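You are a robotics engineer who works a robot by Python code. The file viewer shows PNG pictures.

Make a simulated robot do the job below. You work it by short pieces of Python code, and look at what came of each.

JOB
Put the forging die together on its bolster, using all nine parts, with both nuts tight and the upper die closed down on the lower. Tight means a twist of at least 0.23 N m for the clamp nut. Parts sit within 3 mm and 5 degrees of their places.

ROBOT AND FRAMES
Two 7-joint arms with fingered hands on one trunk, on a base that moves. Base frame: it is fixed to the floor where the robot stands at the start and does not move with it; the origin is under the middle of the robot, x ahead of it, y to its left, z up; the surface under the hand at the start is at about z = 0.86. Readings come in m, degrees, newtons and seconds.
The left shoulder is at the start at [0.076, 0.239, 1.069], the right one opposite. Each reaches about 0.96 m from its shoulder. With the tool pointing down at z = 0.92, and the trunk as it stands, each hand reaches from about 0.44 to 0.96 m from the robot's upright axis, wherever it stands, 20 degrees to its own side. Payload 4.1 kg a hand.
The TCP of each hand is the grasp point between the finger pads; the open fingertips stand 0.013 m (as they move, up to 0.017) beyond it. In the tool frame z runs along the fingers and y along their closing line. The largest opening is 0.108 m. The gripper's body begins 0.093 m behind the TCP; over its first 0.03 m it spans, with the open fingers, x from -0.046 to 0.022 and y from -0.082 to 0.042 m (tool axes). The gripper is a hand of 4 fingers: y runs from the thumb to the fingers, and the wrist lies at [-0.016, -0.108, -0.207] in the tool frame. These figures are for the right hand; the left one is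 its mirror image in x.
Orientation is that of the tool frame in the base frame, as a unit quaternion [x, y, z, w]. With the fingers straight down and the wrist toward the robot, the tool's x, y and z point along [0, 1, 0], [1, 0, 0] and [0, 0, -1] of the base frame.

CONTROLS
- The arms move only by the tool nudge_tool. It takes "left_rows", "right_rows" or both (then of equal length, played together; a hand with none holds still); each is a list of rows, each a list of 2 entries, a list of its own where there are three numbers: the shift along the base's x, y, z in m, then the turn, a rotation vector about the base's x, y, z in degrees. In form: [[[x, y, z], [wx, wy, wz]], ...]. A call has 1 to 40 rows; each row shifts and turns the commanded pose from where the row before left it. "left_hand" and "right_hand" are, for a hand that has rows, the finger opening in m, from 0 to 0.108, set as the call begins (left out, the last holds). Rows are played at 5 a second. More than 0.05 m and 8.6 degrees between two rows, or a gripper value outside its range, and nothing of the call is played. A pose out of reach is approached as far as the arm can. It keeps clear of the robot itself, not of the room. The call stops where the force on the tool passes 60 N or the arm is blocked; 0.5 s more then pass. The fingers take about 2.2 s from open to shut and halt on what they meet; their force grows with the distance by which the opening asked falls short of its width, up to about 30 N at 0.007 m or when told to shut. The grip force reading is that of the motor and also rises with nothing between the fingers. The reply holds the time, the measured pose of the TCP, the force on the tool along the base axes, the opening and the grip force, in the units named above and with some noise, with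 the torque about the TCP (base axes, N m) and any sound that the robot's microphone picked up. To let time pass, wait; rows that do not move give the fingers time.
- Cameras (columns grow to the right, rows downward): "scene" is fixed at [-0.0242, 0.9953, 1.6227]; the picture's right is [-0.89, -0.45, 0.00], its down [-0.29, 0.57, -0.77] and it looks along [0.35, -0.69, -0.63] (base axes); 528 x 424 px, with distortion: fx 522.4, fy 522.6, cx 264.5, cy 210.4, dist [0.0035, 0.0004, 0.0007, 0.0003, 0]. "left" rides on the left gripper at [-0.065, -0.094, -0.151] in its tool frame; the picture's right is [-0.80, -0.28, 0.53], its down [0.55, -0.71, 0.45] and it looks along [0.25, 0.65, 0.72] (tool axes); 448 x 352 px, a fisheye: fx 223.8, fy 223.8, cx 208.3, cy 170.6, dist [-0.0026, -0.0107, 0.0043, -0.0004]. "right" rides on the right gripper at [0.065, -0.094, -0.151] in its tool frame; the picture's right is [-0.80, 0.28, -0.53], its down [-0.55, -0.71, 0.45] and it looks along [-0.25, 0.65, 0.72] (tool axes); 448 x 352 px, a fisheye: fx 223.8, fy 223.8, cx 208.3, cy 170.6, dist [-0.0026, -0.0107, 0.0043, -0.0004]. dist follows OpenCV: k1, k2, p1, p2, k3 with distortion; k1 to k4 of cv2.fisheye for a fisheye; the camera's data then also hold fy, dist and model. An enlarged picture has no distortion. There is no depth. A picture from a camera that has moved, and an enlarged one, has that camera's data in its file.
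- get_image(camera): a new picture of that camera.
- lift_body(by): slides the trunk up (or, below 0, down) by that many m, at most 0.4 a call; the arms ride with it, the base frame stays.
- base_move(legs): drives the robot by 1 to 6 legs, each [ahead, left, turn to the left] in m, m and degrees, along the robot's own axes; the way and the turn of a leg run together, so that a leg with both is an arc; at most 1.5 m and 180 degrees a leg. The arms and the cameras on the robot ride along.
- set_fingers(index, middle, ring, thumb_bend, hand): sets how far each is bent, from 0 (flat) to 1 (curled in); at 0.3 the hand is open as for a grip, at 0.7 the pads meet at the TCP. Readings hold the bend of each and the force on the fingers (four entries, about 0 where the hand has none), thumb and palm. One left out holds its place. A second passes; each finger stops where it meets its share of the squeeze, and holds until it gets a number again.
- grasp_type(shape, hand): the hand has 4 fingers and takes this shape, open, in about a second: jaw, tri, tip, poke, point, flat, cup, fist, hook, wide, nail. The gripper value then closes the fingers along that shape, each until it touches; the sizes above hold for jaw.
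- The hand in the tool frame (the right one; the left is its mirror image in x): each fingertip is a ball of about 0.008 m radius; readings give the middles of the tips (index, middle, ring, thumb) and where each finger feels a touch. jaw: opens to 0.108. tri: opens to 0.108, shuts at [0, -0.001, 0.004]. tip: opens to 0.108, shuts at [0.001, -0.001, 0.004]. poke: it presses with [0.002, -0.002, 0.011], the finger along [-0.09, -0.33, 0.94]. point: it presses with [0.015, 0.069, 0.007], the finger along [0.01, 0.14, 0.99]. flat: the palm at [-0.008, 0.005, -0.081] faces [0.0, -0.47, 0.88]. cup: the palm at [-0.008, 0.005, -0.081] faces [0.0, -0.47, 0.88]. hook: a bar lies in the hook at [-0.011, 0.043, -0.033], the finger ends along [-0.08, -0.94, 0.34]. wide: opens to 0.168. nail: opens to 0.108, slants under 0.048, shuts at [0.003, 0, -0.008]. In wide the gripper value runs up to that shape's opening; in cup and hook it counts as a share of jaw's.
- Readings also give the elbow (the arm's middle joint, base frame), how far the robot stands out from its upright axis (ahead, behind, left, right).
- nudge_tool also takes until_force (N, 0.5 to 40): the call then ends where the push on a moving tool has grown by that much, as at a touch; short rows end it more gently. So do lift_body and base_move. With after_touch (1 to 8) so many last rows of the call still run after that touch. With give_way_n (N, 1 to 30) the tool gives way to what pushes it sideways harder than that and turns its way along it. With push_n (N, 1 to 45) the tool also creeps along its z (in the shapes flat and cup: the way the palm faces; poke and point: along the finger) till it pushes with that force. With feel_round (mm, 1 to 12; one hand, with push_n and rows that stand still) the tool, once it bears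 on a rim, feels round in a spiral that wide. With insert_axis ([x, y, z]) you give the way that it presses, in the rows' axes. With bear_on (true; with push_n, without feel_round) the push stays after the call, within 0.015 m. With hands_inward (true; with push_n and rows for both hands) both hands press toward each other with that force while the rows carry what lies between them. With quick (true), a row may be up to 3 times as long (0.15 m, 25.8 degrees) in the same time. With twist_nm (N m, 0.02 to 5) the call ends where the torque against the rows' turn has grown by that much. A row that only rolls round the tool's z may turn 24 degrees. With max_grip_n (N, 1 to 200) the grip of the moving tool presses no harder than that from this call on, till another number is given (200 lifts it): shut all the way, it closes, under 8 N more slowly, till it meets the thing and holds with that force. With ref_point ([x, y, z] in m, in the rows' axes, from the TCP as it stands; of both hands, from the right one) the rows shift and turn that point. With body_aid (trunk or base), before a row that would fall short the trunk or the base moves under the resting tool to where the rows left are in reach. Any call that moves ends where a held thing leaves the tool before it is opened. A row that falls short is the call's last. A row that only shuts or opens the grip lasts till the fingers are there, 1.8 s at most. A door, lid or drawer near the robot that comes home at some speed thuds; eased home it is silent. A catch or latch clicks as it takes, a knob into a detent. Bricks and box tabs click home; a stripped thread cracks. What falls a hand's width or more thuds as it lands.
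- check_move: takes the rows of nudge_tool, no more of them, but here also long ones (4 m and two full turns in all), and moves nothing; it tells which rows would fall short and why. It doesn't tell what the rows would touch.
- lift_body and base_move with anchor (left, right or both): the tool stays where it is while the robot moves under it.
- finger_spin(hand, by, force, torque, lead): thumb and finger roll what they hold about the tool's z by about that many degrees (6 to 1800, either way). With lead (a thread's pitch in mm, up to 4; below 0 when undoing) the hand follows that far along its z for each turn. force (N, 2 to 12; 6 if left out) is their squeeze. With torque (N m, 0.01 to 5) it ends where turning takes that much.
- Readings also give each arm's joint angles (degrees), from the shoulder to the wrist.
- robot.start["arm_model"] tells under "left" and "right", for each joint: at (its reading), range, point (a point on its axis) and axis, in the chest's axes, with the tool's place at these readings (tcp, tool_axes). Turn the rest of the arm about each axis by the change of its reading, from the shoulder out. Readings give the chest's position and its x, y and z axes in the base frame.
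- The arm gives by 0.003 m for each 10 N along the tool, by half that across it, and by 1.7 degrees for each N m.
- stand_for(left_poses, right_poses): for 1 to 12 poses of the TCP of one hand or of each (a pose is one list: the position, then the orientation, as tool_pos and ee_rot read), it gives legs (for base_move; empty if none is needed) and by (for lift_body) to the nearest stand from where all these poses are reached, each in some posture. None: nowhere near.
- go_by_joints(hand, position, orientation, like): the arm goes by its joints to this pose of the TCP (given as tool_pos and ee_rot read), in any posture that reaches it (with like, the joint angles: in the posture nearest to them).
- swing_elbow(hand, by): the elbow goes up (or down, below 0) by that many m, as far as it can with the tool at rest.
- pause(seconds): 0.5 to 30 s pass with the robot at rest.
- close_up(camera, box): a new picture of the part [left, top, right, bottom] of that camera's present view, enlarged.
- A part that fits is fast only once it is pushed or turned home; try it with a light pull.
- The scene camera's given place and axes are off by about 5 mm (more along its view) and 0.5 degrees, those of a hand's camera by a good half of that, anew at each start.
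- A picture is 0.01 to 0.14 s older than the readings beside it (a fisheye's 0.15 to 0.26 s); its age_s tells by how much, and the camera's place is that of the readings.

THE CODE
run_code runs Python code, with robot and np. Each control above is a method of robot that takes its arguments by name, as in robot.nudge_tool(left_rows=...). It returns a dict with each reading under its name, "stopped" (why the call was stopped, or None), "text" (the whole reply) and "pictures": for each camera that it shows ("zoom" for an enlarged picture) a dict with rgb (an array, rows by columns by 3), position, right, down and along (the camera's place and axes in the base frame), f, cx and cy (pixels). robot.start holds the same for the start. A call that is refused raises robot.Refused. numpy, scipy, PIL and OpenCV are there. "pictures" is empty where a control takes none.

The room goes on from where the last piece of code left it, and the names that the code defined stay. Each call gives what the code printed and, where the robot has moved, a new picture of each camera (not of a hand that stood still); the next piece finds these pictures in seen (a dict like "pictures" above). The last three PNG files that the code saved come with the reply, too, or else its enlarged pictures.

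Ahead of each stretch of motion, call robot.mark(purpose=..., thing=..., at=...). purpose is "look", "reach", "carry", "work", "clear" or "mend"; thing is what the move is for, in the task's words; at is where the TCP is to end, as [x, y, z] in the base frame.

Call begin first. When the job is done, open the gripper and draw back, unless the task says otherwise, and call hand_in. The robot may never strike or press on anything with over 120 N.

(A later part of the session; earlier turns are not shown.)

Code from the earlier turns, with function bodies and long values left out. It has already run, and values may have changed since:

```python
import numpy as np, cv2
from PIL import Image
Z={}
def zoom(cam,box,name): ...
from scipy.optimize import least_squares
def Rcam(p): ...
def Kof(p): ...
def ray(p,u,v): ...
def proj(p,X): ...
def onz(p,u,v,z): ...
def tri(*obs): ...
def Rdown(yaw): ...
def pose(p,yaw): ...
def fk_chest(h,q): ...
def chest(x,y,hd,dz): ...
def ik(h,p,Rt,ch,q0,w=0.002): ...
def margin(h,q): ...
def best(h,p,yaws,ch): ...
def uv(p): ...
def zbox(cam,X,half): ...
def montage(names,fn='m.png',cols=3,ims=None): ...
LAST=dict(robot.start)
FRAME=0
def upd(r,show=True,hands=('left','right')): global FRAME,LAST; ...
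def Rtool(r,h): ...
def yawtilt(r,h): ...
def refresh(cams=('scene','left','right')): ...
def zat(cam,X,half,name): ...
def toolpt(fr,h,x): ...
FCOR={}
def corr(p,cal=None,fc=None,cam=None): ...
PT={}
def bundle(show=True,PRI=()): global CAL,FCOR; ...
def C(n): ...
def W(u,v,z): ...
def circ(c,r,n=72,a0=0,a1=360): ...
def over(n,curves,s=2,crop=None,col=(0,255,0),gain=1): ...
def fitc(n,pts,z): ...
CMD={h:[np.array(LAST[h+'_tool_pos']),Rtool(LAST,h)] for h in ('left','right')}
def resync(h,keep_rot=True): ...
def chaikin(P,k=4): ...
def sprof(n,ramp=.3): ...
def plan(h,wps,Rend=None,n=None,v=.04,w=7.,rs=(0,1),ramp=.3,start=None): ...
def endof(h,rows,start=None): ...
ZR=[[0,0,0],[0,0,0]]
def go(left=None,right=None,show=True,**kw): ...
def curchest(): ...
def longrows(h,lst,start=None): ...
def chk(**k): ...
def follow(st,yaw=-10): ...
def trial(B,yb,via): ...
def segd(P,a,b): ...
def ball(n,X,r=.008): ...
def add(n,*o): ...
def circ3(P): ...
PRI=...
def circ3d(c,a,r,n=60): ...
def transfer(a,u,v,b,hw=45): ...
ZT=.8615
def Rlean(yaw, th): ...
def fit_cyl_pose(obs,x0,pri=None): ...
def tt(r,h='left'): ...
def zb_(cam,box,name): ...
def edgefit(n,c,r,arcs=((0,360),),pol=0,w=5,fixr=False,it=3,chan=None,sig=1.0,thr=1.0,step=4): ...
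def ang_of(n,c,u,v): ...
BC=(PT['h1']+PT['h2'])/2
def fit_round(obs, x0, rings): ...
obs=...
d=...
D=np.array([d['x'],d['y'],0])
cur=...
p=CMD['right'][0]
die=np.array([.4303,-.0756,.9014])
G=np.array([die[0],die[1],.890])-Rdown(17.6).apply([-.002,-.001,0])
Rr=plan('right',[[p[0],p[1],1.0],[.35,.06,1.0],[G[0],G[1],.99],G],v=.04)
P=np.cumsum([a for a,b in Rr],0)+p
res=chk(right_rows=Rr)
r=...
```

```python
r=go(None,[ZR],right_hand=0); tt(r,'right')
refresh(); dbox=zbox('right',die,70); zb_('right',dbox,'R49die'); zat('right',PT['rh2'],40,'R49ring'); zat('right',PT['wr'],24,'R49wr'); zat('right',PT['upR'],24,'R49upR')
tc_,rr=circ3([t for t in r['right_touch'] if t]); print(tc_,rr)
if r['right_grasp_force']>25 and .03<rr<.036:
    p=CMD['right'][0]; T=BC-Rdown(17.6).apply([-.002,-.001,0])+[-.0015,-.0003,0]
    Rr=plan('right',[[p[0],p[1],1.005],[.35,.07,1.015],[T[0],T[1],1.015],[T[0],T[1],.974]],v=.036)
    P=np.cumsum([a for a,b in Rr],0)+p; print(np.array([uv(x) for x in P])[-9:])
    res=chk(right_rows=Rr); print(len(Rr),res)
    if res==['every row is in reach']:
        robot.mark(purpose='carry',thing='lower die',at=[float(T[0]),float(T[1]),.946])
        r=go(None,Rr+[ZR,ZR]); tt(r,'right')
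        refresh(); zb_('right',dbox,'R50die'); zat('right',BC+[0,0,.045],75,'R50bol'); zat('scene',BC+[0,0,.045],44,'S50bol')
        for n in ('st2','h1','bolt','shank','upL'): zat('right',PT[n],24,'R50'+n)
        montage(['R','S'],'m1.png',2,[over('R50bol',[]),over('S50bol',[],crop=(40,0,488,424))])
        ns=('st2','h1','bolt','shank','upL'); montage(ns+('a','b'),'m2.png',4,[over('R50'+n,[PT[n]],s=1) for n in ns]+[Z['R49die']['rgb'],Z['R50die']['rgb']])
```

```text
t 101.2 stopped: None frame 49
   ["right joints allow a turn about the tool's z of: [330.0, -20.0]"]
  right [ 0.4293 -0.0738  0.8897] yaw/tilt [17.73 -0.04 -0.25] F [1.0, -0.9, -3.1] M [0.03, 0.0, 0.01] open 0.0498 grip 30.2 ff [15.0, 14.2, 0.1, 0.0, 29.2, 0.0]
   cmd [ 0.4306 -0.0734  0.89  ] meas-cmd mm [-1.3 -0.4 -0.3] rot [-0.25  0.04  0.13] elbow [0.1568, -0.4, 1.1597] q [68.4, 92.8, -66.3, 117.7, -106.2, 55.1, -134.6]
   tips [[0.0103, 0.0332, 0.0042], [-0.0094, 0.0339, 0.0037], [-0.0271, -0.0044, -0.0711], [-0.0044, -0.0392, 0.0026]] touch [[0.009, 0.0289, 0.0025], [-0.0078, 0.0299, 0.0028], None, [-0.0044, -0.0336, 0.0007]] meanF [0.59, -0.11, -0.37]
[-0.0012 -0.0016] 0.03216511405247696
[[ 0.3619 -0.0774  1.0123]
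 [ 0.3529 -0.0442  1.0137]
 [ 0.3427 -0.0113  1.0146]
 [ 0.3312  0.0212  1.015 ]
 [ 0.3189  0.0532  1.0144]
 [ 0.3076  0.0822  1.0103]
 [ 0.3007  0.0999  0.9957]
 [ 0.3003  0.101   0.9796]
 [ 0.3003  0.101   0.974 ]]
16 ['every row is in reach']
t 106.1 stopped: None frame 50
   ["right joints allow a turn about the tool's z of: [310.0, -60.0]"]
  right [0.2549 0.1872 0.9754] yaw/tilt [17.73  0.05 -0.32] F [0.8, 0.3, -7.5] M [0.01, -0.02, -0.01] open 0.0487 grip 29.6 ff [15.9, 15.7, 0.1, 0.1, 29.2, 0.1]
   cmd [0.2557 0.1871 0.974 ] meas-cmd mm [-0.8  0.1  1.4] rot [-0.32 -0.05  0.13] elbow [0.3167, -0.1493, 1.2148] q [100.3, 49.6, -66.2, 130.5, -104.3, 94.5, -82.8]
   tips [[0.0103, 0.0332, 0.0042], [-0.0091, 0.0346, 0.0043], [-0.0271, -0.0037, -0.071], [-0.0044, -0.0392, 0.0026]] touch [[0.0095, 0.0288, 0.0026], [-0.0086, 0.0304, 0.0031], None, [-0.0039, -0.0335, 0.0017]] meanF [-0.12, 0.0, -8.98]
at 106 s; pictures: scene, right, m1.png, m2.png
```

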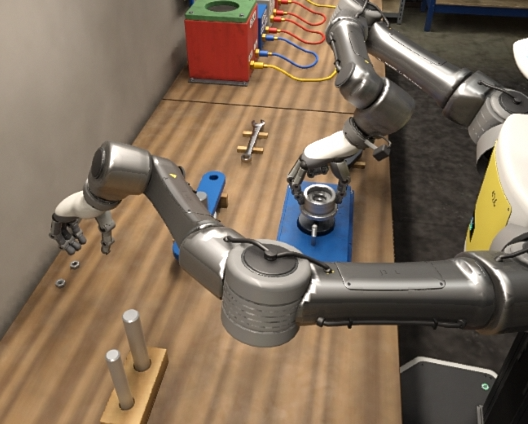

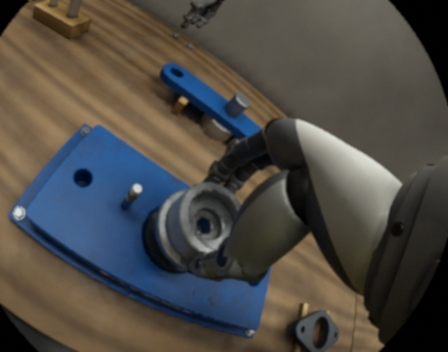

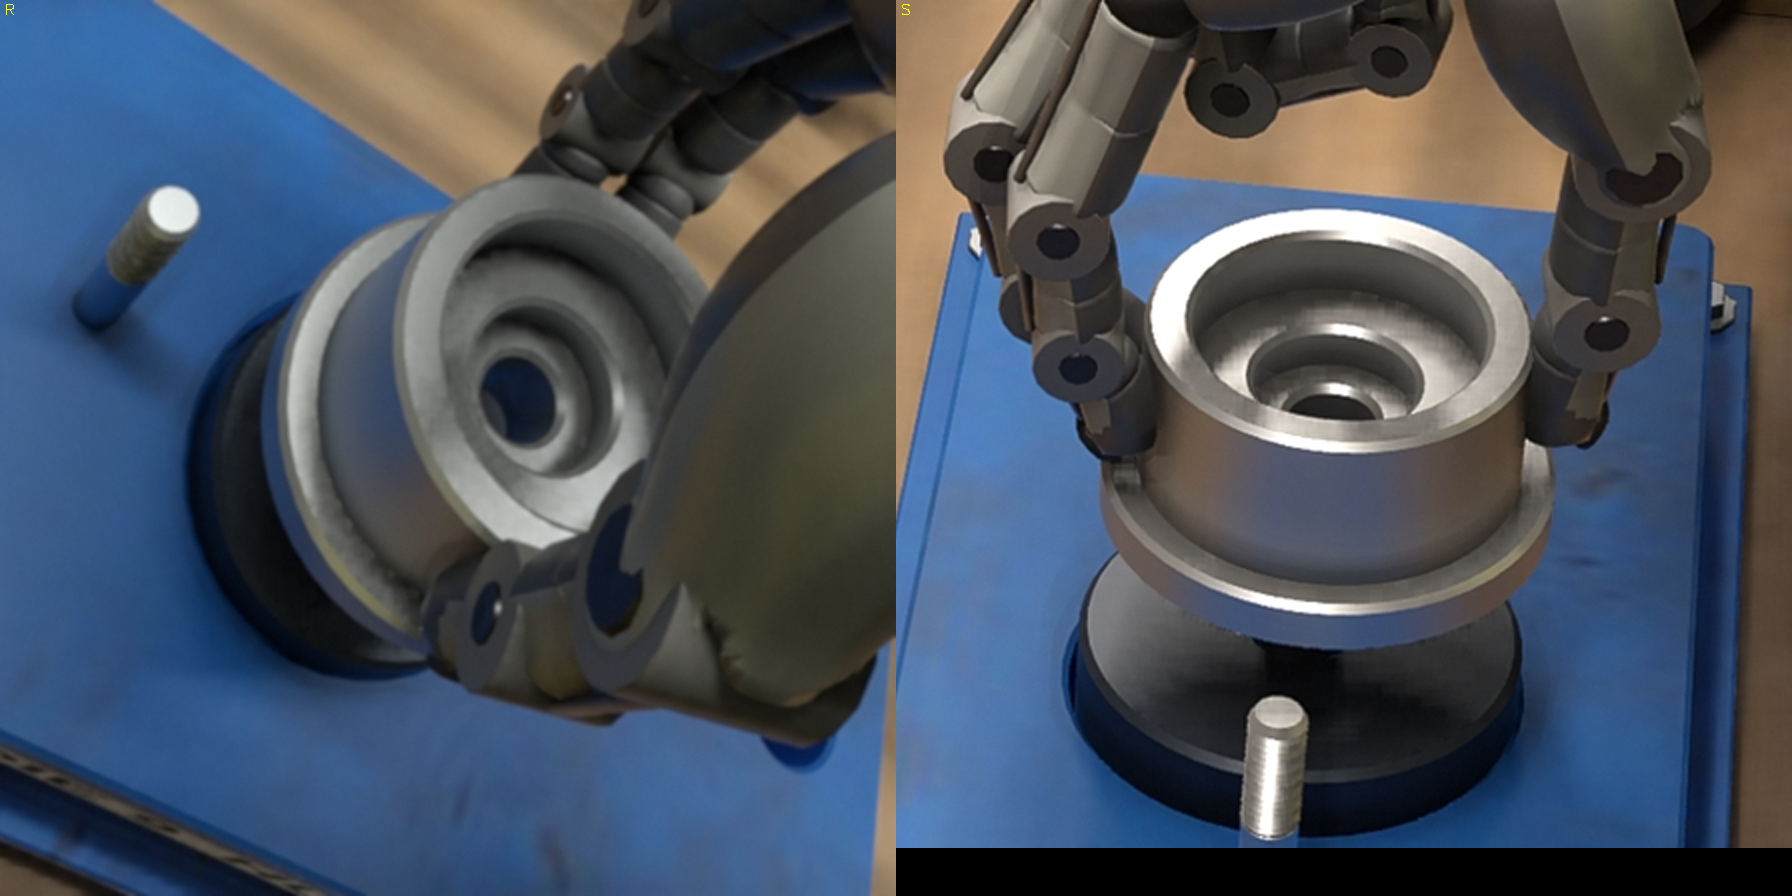

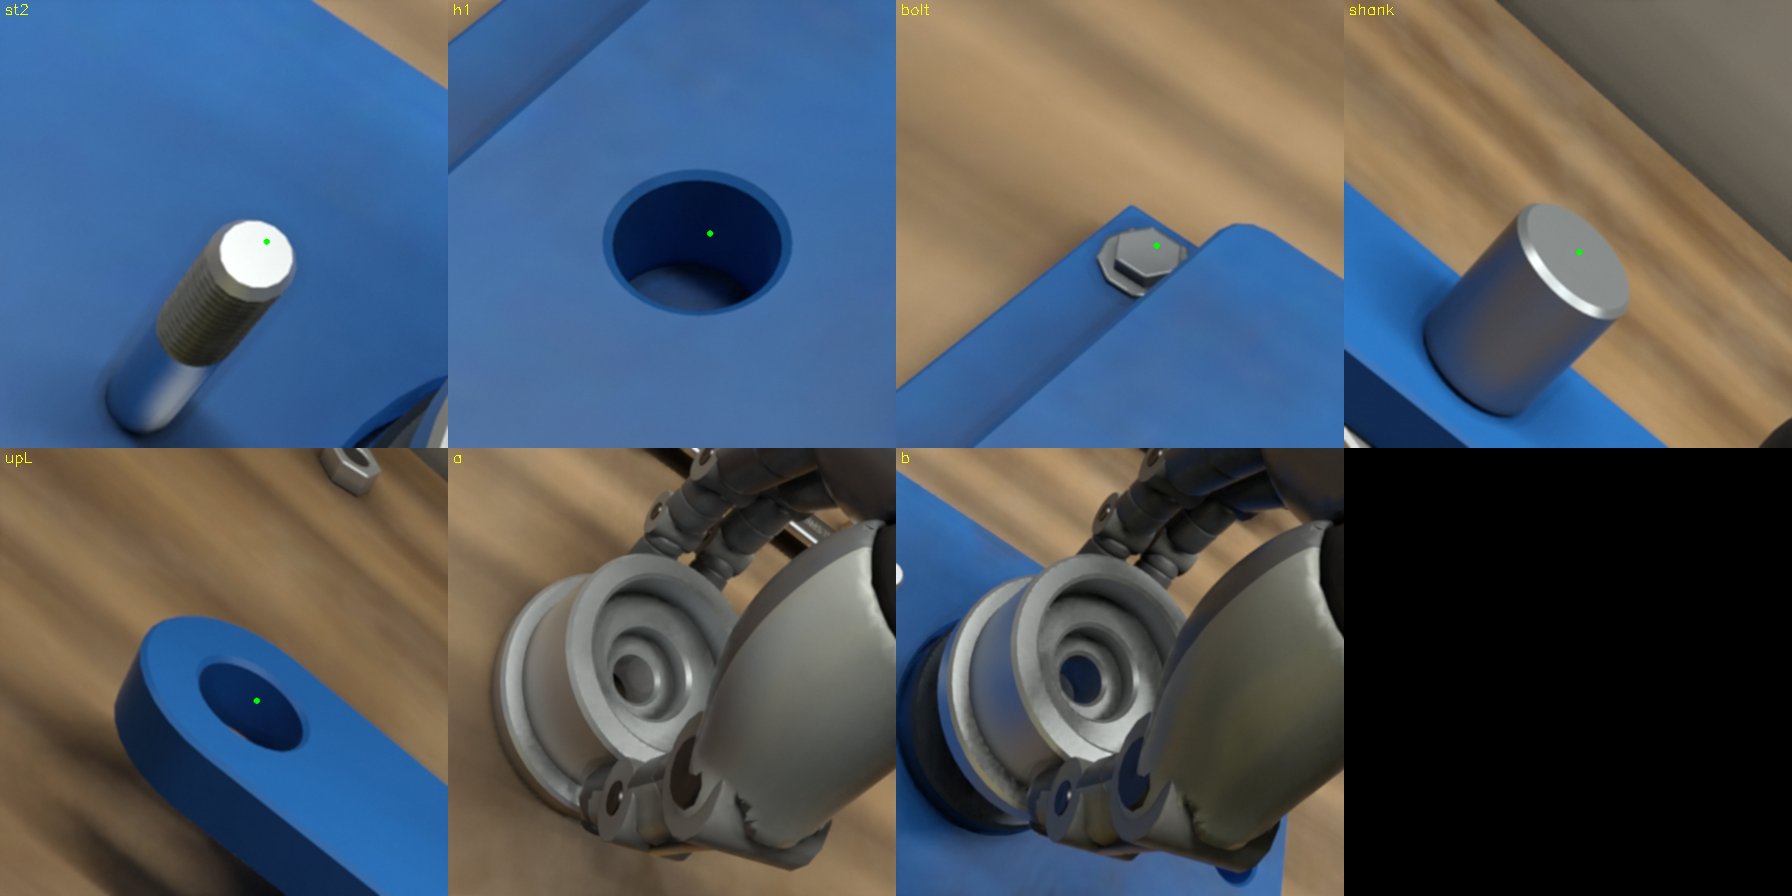

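```python
def fixframe(obs,sp=.002,sr=.25):
    p0=Z[obs[0][1]]; key=(p0['cam'],p0['frame'])
    def f(x):
        res=[(proj(corr(Z[a],None,{key:x}),PT[n] if isinstance(n,str) else n)-[u,v])/1.5 for n,a,u,v in obs]; res.append(x/np.r_[[sp]*3,[np.radians(sr)]*3]); return np.concatenate(res)
    s=least_squares(f,np.zeros(6),x_scale=.001,loss='soft_l1',f_scale=2); FCOR[key]=s.x; print(key,(s.x[:3]*1000).round(1),np.degrees(s.x[3:]).round(2),(s.fun[:-6]*1.5).round(1))
fixframe([('st2','R50st2',256,254),('h1','R50h1',249,242),('bolt','R50bolt',252,249),('shank','R50shank',233,255),('upL','R50upL',254,255)])
def s2(pts): return [(40+(x-896)/2-.25,y/2-.25) for x,y in pts]
def l2(pts): return [(x/2-.25,y/2-.25) for x,y in pts]
obs=[('S50bol','in',s2([(1186,320),(1495,335),(1340,230),(1340,422)])),('S50bol','out',s2([(1151,318),(1528,336),(1338,210),(1340,443)])),
     ('R50bol','out',l2([(404,320),(430,225),(530,178),(650,225),(425,430),(480,515)])),('R50bol','in',l2([(440,320),(520,209),(630,250),(470,455)]))]
d,res=fit_round(obs,dict(x=BC[0],y=BC[1],z=.986,ri=.0265,ro=.032),{'in':lambda d:(d['z'],d['ri']),'out':lambda d:(d['z'],d['ro'])}); print(d,res)
D=np.array([d['x'],d['y'],d['z']]); print((D-BC)*1000)
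stem=onz(C('S48bol'),251.7,217.5,.9372); print('stem',(stem-BC)*1000)
cur=[circ(D,d['ri'],40),circ(D-[0,0,.0388],.0385,60),circ(D-[0,0,.031],.0385,60)]
montage(['R','S'],'m1.png',2,[over('R50bol',cur+[circ(BC,.0405)]),over('S50bol',cur,crop=(40,0,488,424))])
```

```text
('right', 50) [ 2.1  0.5 -0.4] [ 0.03  0.02 -0.04] [-0.2 -0.2  0.7 -0.2 -0.3  0.4  0.7  0.7 -0.9 -0.5]
{'x': np.float64(0.2538), 'y': np.float64(0.1863), 'z': np.float64(0.9868), 'ri': np.float64(0.026), 'ro': np.float64(0.0314)} [ 1.  -0.1 -0.9 -1.6 -0.4 -0.4 -1.5 -1.9  0.3 -3.3  0.3  0.6  1.8  1.9  1.3 -0.8  5.1 -0.7]
[-3.0116  1.1008 81.7479]
stem [-0.3516 -0.0699 32.1479]
at 106 s; pictures: m1.png
```

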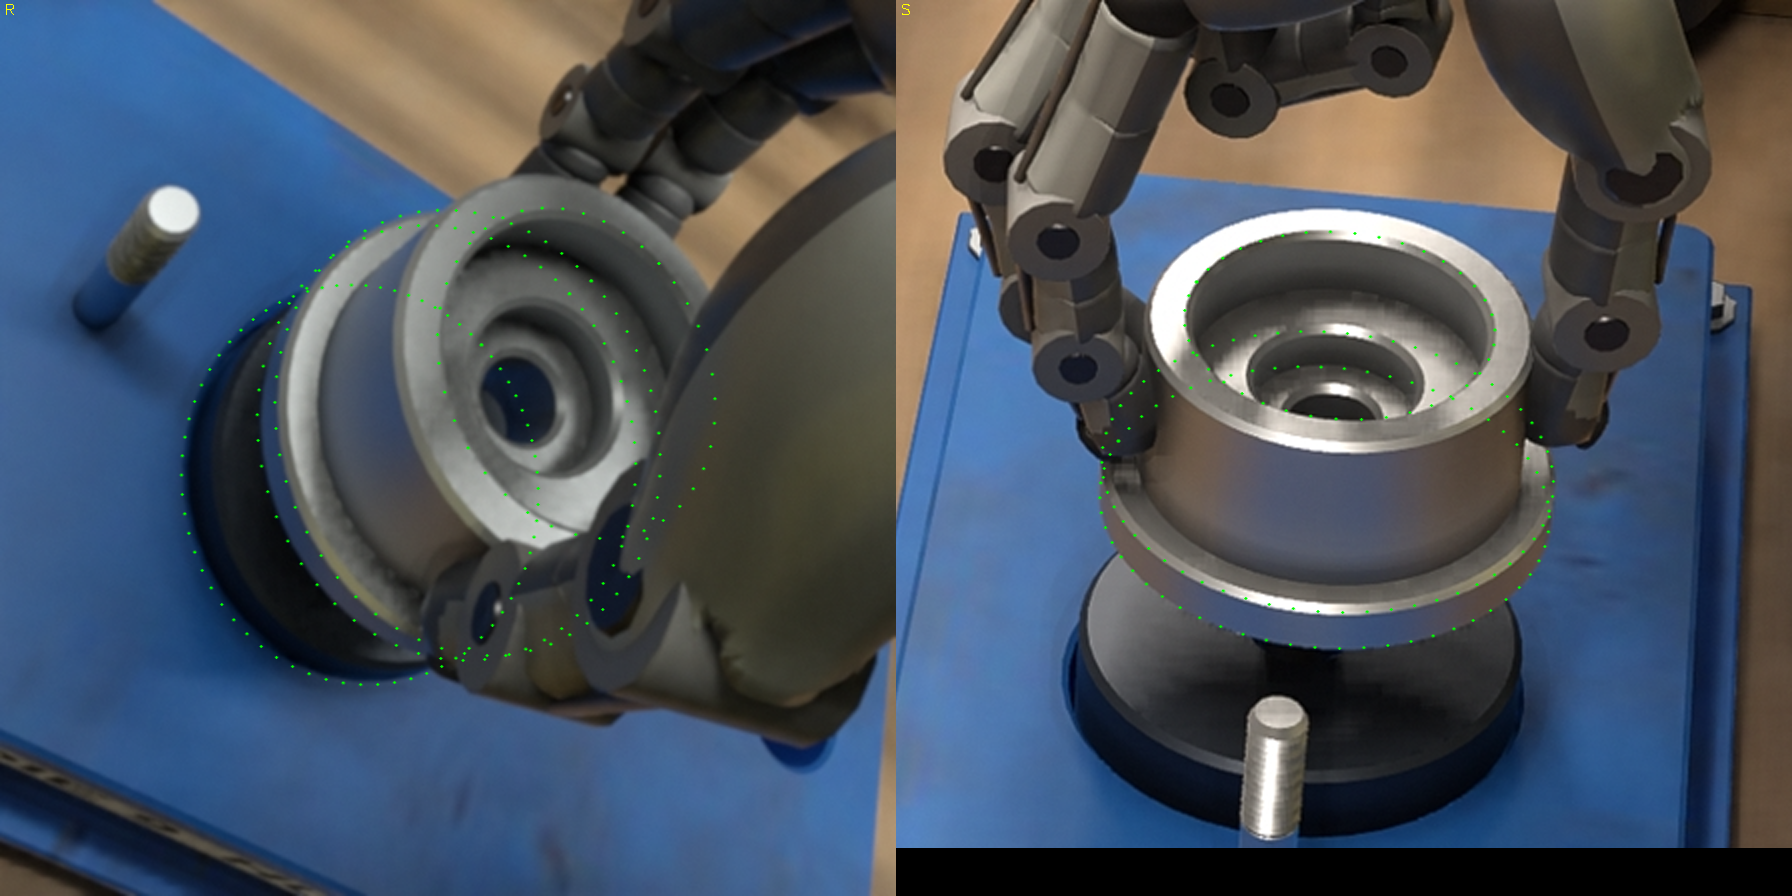

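```python
def down_keep(h,rows,**kw):
    e=endof(h,rows); r=go(rows if h=='left' else None,rows if h=='right' else None,**kw); CMD[h][0][:2]=e[0][:2]; tt(r,h); return r
Rr=[[[.0018,-.0007,-.0015],[0,0,0]],[[.0009,-.0004,-.0025],[0,0,0]]]+[[[0,0,-.005],[0,0,0]]]*6
r=down_keep('right',Rr,until_force=7)
r=upd(robot.pause(seconds=.5),hands=('right',)); tt(r,'right')
refresh(); zat('right',BC+[0,0,.03],75,'R52bol'); zat('scene',BC+[0,0,.03],44,'S52bol')
montage(['R','S'],'m1.png',2,[over('R52bol',[]),over('S52bol',[],crop=(40,0,488,424))])
zat('right',(PT['rh1']+PT['rh2'])/2,36,'R52ring')
montage(['R49ring','R44ring','S2ring'],'m2.png',3)
```

```text
t 108.5 stopped: stopped in row 8 (right hand): the force on the tool changed by as much as was asked; the commanded pose now lies on the row's line, as far along as the tool got frame 51
   ["right joints allow a turn about the tool's z of: [310.0, -60.0]", "stopped in row 8 (right hand): the force on the tool changed by as much as was asked; the commanded pose now lies on the row's line, as far along as the tool got"]
  right [0.2584 0.1862 0.9458] yaw/tilt [17.73  0.05 -0.32] F [-0.2, -0.5, -7.1] M [0.04, 0.0, 0.02] open 0.0484 grip 30.0 ff [16.1, 15.9, 0.1, 0.0, 29.7, 0.1]
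   cmd [0.2584 0.186  0.94  ] meas-cmd mm [0.  0.2 5.8] rot [-0.32 -0.05  0.13] elbow [0.3243, -0.1462, 1.1989] q [97.5, 48.6, -68.9, 131.9, -108.9, 93.5, -81.1]
   tips [[0.0103, 0.0332, 0.0042], [-0.0091, 0.0346, 0.0043], [-0.0271, -0.0037, -0.071], [-0.0044, -0.0392, 0.0026]] touch [[0.0091, 0.029, 0.0031], [-0.0085, 0.03, 0.0027], None, [-0.0039, -0.0352, 0.0022]] meanF None
t 109.0 stopped: None frame 52
  right [0.2584 0.1862 0.9458] yaw/tilt [17.73  0.05 -0.32] F [-0.4, -0.4, -7.7] M [0.03, -0.01, 0.0] open 0.0484 grip 29.9 ff [16.1, 15.7, 0.0, 0.0, 29.7, 0.1]
   tips [[0.0103, 0.0332, 0.0042], [-0.0091, 0.0346, 0.0043], [-0.0271, -0.0037, -0.071], [-0.0044, -0.0392, 0.0026]] touch [[0.0089, 0.0295, 0.0038], [-0.008, 0.03, 0.0033], None, [-0.0037, -0.0352, 0.0015]] meanF [-0.38, 0.56, -7.13]
at 109 s; pictures: scene, right, m1.png, m2.png
```

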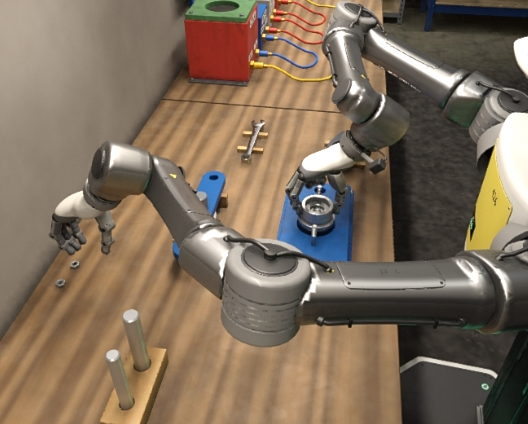

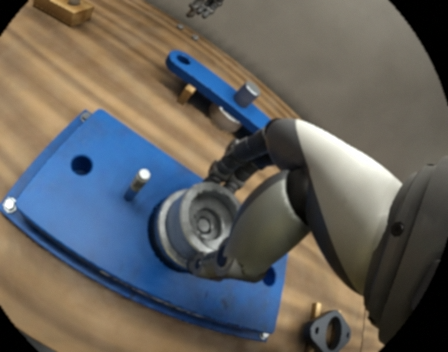

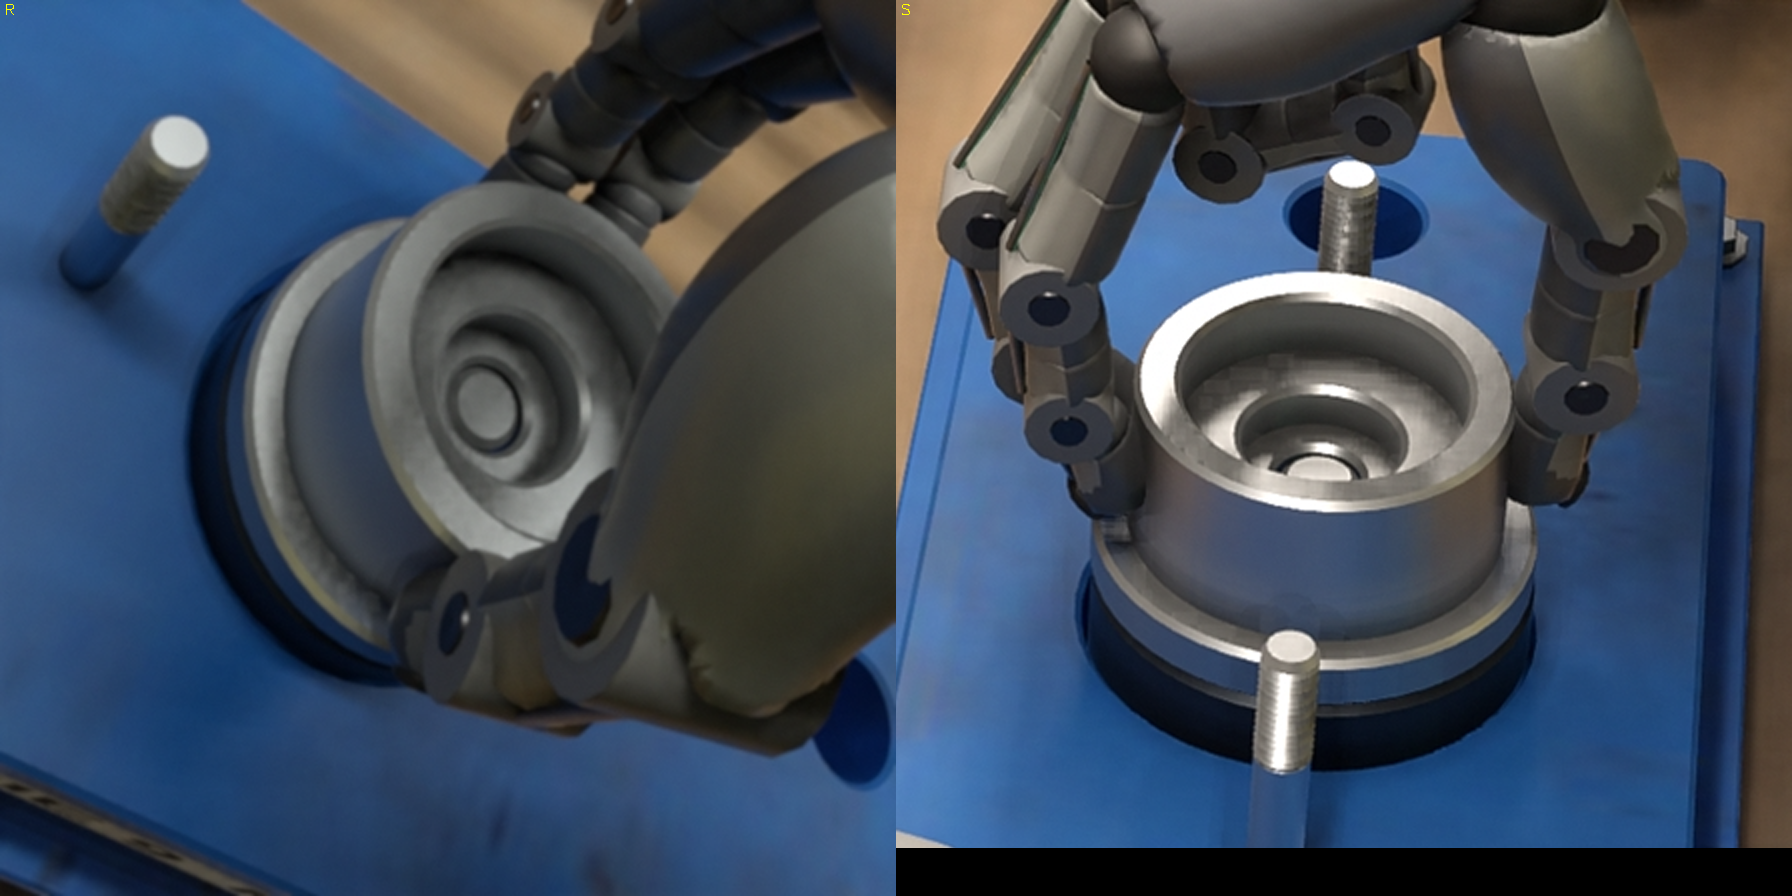

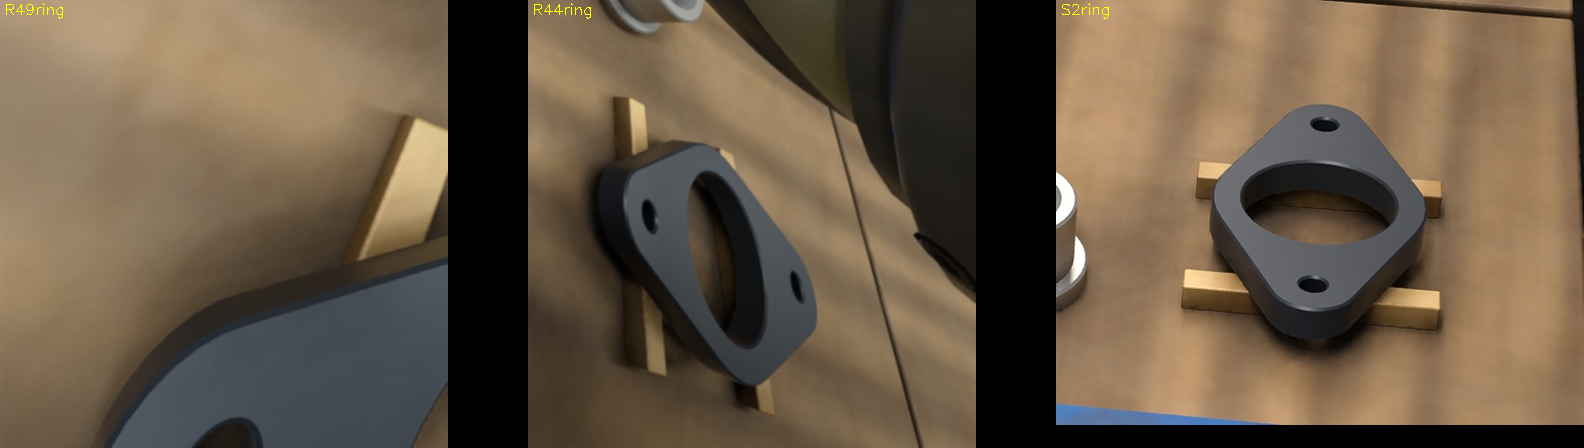

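```python
add('rh1',('S2ring',269,123.5)); add('rh2',('S2ring',257,284))
add('st2',('R50st2',256,254)); add('h1',('R50h1',249,242)); add('bolt',('R50bolt',252,249,2)); add('shank',('R50shank',233,255)); add('upL',('R50upL',254,255))
PRI+=[lambda P:(np.linalg.norm(P['rh1']-P['rh2'])-np.linalg.norm(P['st1']-P['st2']))/.0002]
bundle(False,PRI); BC=(PT['h1']+PT['h2'])/2; RC=(PT['rh1']+PT['rh2'])/2
def hd(a,b): d=a-b; return np.degrees(np.arctan2(d[1],d[0]))-90
print(RC,uv(RC),hd(PT['rh2'],PT['rh1']),hd(PT['st2'],PT['st1']),hd(PT['h1'],PT['h2']),hd(PT['upL'],PT['upR']))
print(uv(onz(C('S2ring'),155,212,RC[2]-.001)),uv(onz(C('S2ring'),370,222,RC[2]-.001)),[uv(onz(C('S2ring'),257,338,z)) for z in (.872,.875)],uv(onz(C('S2ring'),257,310,RC[2]-.001)))
p=CMD['right'][0]; G=np.array([RC[0],RC[1],.915])-Rdown(17.6).apply([-.002,0,0])
Rr=plan('right',[[p[0],p[1],1.01],[.29,.0,1.0],[G[0],G[1],.98],G],v=.04)
res=chk(right_rows=Rr+[[[0,0,-.03],[0,0,0]]]); print(len(Rr),res)
if res==['every row is in reach']:
    robot.mark(purpose='clear',thing='lower die',at=[float(p[0]),float(p[1]),1.0])
    r=go(None,[ZR],right_hand=.108)
    robot.mark(purpose='reach',thing='clamp ring',at=[float(G[0]),float(G[1]),.886])
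    r=go(None,Rr+[ZR,ZR]); tt(r,'right')
    refresh(); zat('right',RC,90,'R54ring'); zat('scene',RC,44,'S54ring'); zat('scene',BC+[0,0,.03],44,'S54bol'); zat('right',PT['rh2'],24,'R54rh2')
    tl=[toolpt(FRAME,'right',LAST['right_fingertips'][i]) for i in (0,1,3)]
    cur=[circ(RC,.035,40),circ(RC-[0,0,.001],.0475,60),circ(PT['rh1'],.0065,12),circ(PT['rh2'],.0065,12)]
    montage(['R','S'],'m1.png',2,[over('R54ring',cur),over('S54ring',cur+[ball('S54ring',t,.007) for t in tl],crop=(40,0,488,424))])
```

```text
[ 0.3124 -0.1529  0.8894] [ 0.2516 -0.2402  0.8894] 17.74549865998398 17.613858086122633 17.590107410684908 17.626753636003798
[ 0.2975 -0.2252  0.8884] [ 0.205  -0.2321  0.8884] [array([ 0.2491, -0.1597,  0.872 ]), array([ 0.2492, -0.1553,  0.875 ])] [ 0.2505 -0.1561  0.8884]
14 ['every row is in reach']
t 114.1 stopped: None frame 53
   ["right joints allow a turn about the tool's z of: [310.0, -60.0]"]
  right [0.2572 0.1856 0.9462] yaw/tilt [17.73  0.05 -0.32] F [0.3, 0.7, 0.3] M [-0.03, 0.01, 0.0] open 0.1021 grip 0.0 ff [0.1, 0.0, 0.1, 0.0, 0.1, 0.0]
   cmd [0.2584 0.186  0.9458] meas-cmd mm [-1.2 -0.4  0.4] rot [-0.32 -0.05  0.13] elbow [0.3214, -0.1472, 1.2012] q [97.5, 48.6, -68.8, 132.0, -108.8, 93.5, -81.1]
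t 117.8 stopped: None frame 54
   ["right joints allow a turn about the tool's z of: [330.0, -10.0]"]
  right [ 0.3103 -0.1505  0.9155] yaw/tilt [17.73 -0.04 -0.25] F [-0.5, -0.9, -0.2] M [0.03, 0.01, 0.01] open 0.1021 grip 0.2 ff [0.1, 0.0, 0.0, 0.0, 0.1, 0.0]
   cmd [ 0.3118 -0.151   0.915 ] meas-cmd mm [-1.5  0.5  0.5] rot [-0.25  0.04  0.13] elbow [-0.0037, -0.4352, 1.2196] q [67.8, 119.3, -71.5, 133.7, -95.9, 43.5, -143.5]
   tips [[0.0097, 0.0612, 0.0044], [-0.01, 0.0615, 0.0041], [-0.0273, -0.0072, -0.0589], [-0.0072, -0.0608, 0.0024]] touch None meanF [0.03, 0.15, 0.19]
at 118 s; pictures: scene, right, m1.png
```

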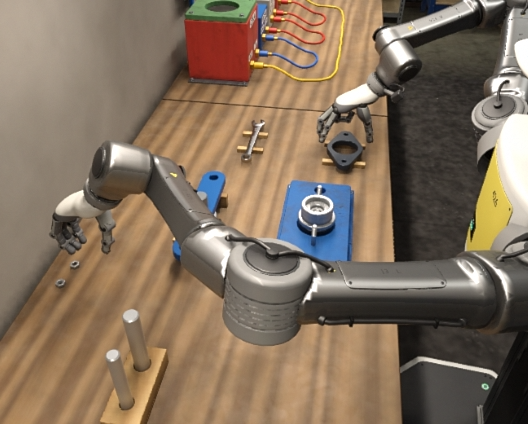

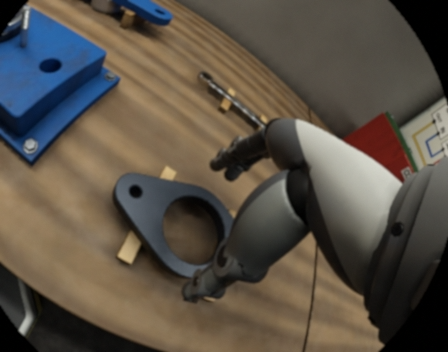

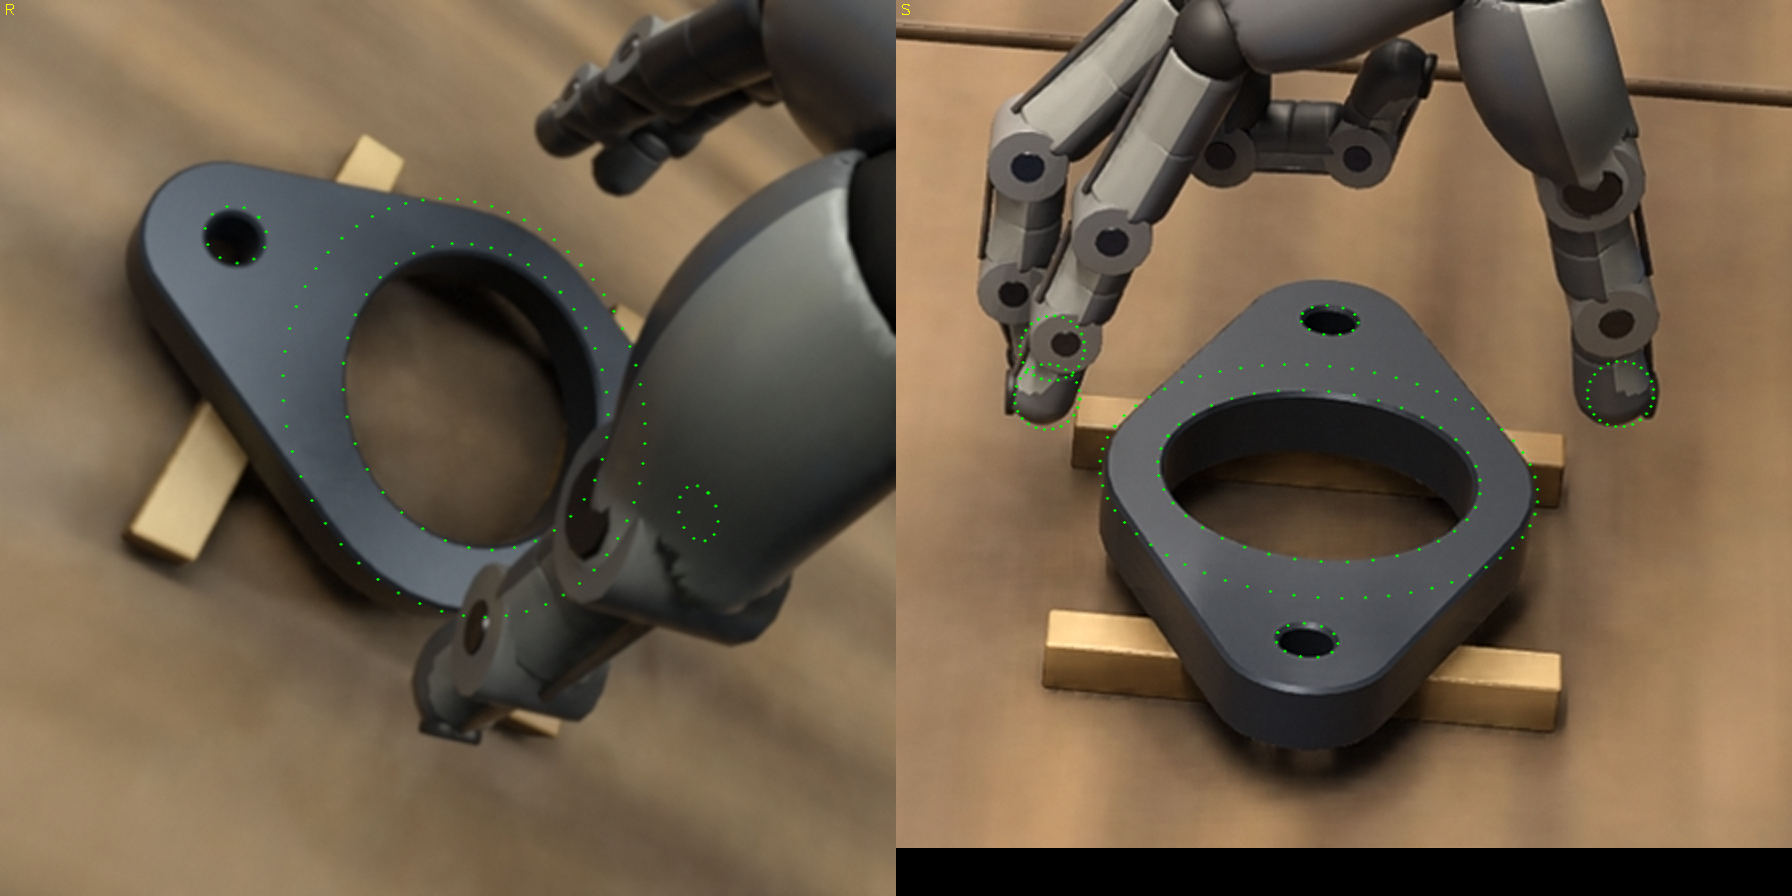

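```python
G=np.array([RC[0],RC[1],.885])-Rdown(17.6).apply([-.0028,-.0005,0])
r=go(None,plan('right',[G],v=.012)); tt(r,'right')
r=go(None,[ZR],right_hand=0); tt(r,'right')
refresh(); rbox=zbox('right',RC,90); zb_('right',rbox,'R56ring'); zat('scene',RC,44,'S56ring')
tc_,rr=circ3([t for t in r['right_touch'] if t]); print(tc_,rr)
montage(['R','S'],'m1.png',2,[over('R56ring',cur),over('S56ring',cur,crop=(40,0,488,424))])
if r['right_grasp_force']>25 and .043<rr<.05:
    p=CMD['right'][0]; T=BC-Rdown(17.6).apply([-.0028,-.0005,0])
    Rr=plan('right',[[p[0],p[1],.985],[.29,.02,.995],[T[0],T[1],1.0],[T[0],T[1],.976]],v=.034)
    P=np.cumsum([a for a,b in Rr],0)+p; print(np.array([uv(x) for x in P]))
    res=chk(right_rows=Rr); print(len(Rr),res)
```

```text
t 118.8 stopped: None frame 55
   ["right joints allow a turn about the tool's z of: [330.0, -10.0]"]
  right [ 0.311  -0.1489  0.8853] yaw/tilt [17.73 -0.04 -0.25] F [0.1, -0.2, 0.3] M [0.02, 0.0, 0.02] open 0.1021 grip 0.0 ff [0.0, 0.0, 0.1, 0.0, 0.1, 0.0]
   cmd [ 0.3121 -0.1501  0.885 ] meas-cmd mm [-1.1  1.2  0.3] rot [-0.25  0.04  0.13] elbow [0.0111, -0.436, 1.2173] q [65.2, 117.1, -73.1, 134.6, -102.9, 41.1, -138.2]
   tips [[0.0097, 0.0612, 0.0044], [-0.01, 0.0615, 0.0041], [-0.0273, -0.0072, -0.0589], [-0.0072, -0.0608, 0.0024]] touch None meanF None
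t 120.3 stopped: None frame 56
   ["right joints allow a turn about the tool's z of: [330.0, -10.0]"]
  right [ 0.3114 -0.1503  0.8852] yaw/tilt [17.82 -0.02 -0.41] F [-2.5, -1.6, -0.5] M [-0.04, -0.04, 0.03] open 0.0887 grip 29.4 ff [13.9, 14.3, 0.0, 0.0, 30.7, 0.0]
   cmd [ 0.3121 -0.1501  0.885 ] meas-cmd mm [-0.7 -0.2  0.2] rot [-0.41  0.02  0.22] elbow [0.0118, -0.4344, 1.2165] q [65.2, 117.2, -73.1, 134.5, -102.8, 41.0, -138.5]
   tips [[0.0103, 0.0487, 0.0033], [-0.01, 0.0517, 0.004], [-0.027, -0.007, -0.0653], [-0.0062, -0.0525, 0.0034]] touch [[0.0092, 0.0446, 0.0044], [-0.0093, 0.046, 0.0045], None, [-0.0059, -0.0465, 0.0007]] meanF [-0.44, -0.3, 0.11]
[-0.0035 -0.0001] 0.0464640054617323
[[ 0.2521 -0.2374  0.89  ]
 [ 0.2521 -0.2374  0.9045]
 [ 0.2522 -0.237   0.9271]
 [ 0.2531 -0.2317  0.9551]
 [ 0.257  -0.2102  0.9773]
 [ 0.2625 -0.1797  0.9869]
 [ 0.2682 -0.1479  0.9903]
 [ 0.2737 -0.1159  0.9921]
 [ 0.2787 -0.0839  0.9937]
 [ 0.2834 -0.0517  0.9951]
 [ 0.2876 -0.0195  0.9963]
 [ 0.2914  0.0128  0.9974]
 [ 0.2949  0.0445  0.9979]
 [ 0.298   0.073   0.997 ]
 [ 0.3004  0.095   0.9928]
 [ 0.3011  0.1012  0.981 ]
 [ 0.3011  0.1012  0.976 ]]
17 ['every row is in reach']
at 120 s; pictures: scene, right, m1.png
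```

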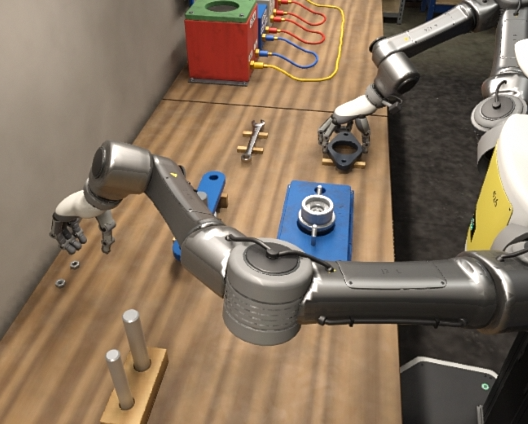

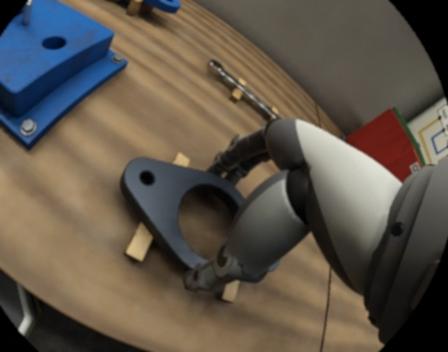

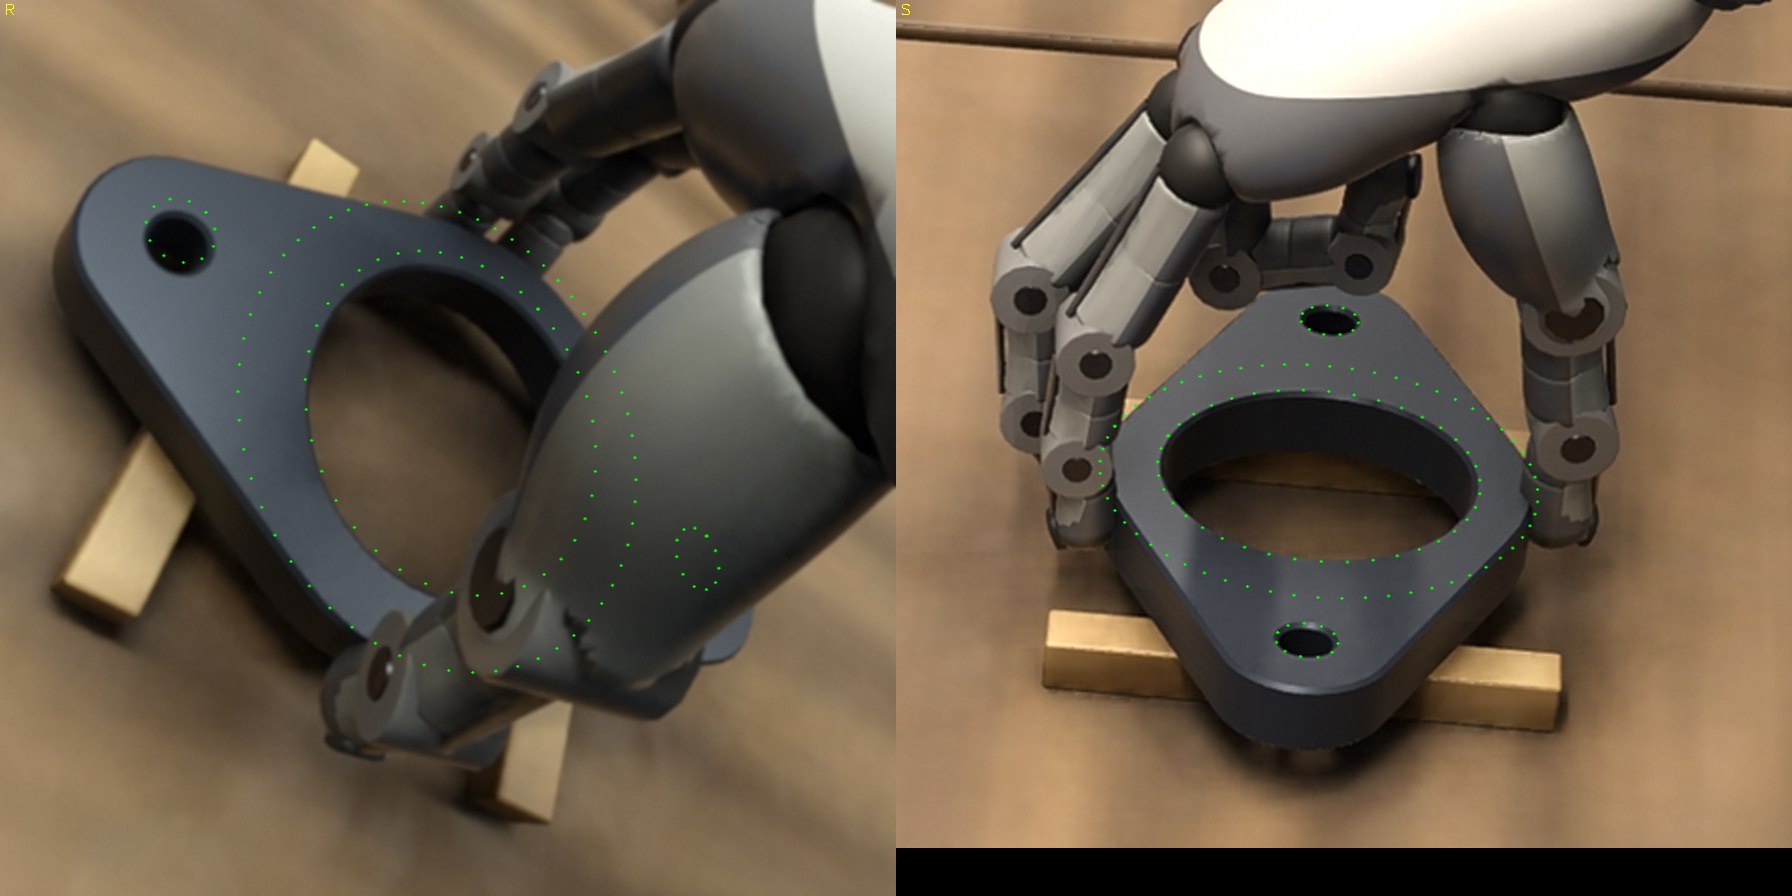

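```python
robot.mark(purpose='carry',thing='clamp ring',at=[float(T[0]),float(T[1]),.938])
r=go(None,Rr+[ZR,ZR]); tt(r,'right')
refresh(); zb_('right',rbox,'R57ring'); zat('scene',BC+[0,0,.06],44,'S57bol'); zat('right',PT['st2']+[0,0,.02],30,'R57rh2')
for n in ('h1','bolt','shank','upL'): zat('right',PT[n],24,'R57'+n)
montage(['R','S'],'m1.png',2,[over('R57ring',[]),over('S57bol',[],crop=(40,0,488,424))])
ns=('h1','bolt','shank','upL'); montage(ns+('rh2',),'m2.png',3,[over('R57'+n,[PT[n]],s=1) for n in ns]+[over('R57rh2',[],s=1,gain=1.3)])
```

```text
t 125.4 stopped: None frame 57
   ["right joints allow a turn about the tool's z of: [310.0, -60.0]"]
  right [0.2543 0.1874 0.9755] yaw/tilt [17.66  0.05 -0.32] F [0.2, -1.0, -8.2] M [0.08, 0.02, 0.01] open 0.0882 grip 29.7 ff [14.6, 14.9, 0.0, 0.0, 29.2, 0.0]
   cmd [0.2564 0.1875 0.976 ] meas-cmd mm [-2.1 -0.1 -0.5] rot [-0.32 -0.05  0.06] elbow [0.3179, -0.1462, 1.2101] q [99.2, 49.1, -64.6, 130.2, -104.5, 95.8, -83.4]
   tips [[0.0102, 0.0501, 0.0033], [-0.0094, 0.0519, 0.0037], [-0.0265, -0.0041, -0.0712], [-0.0062, -0.0525, 0.0034]] touch [[0.0086, 0.0453, 0.0043], [-0.0083, 0.0467, 0.003], None, [-0.0049, -0.0468, 0.0005]] meanF [-0.1, -0.06, -8.48]
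at 125 s; pictures: scene, right, m1.png, m2.png
```

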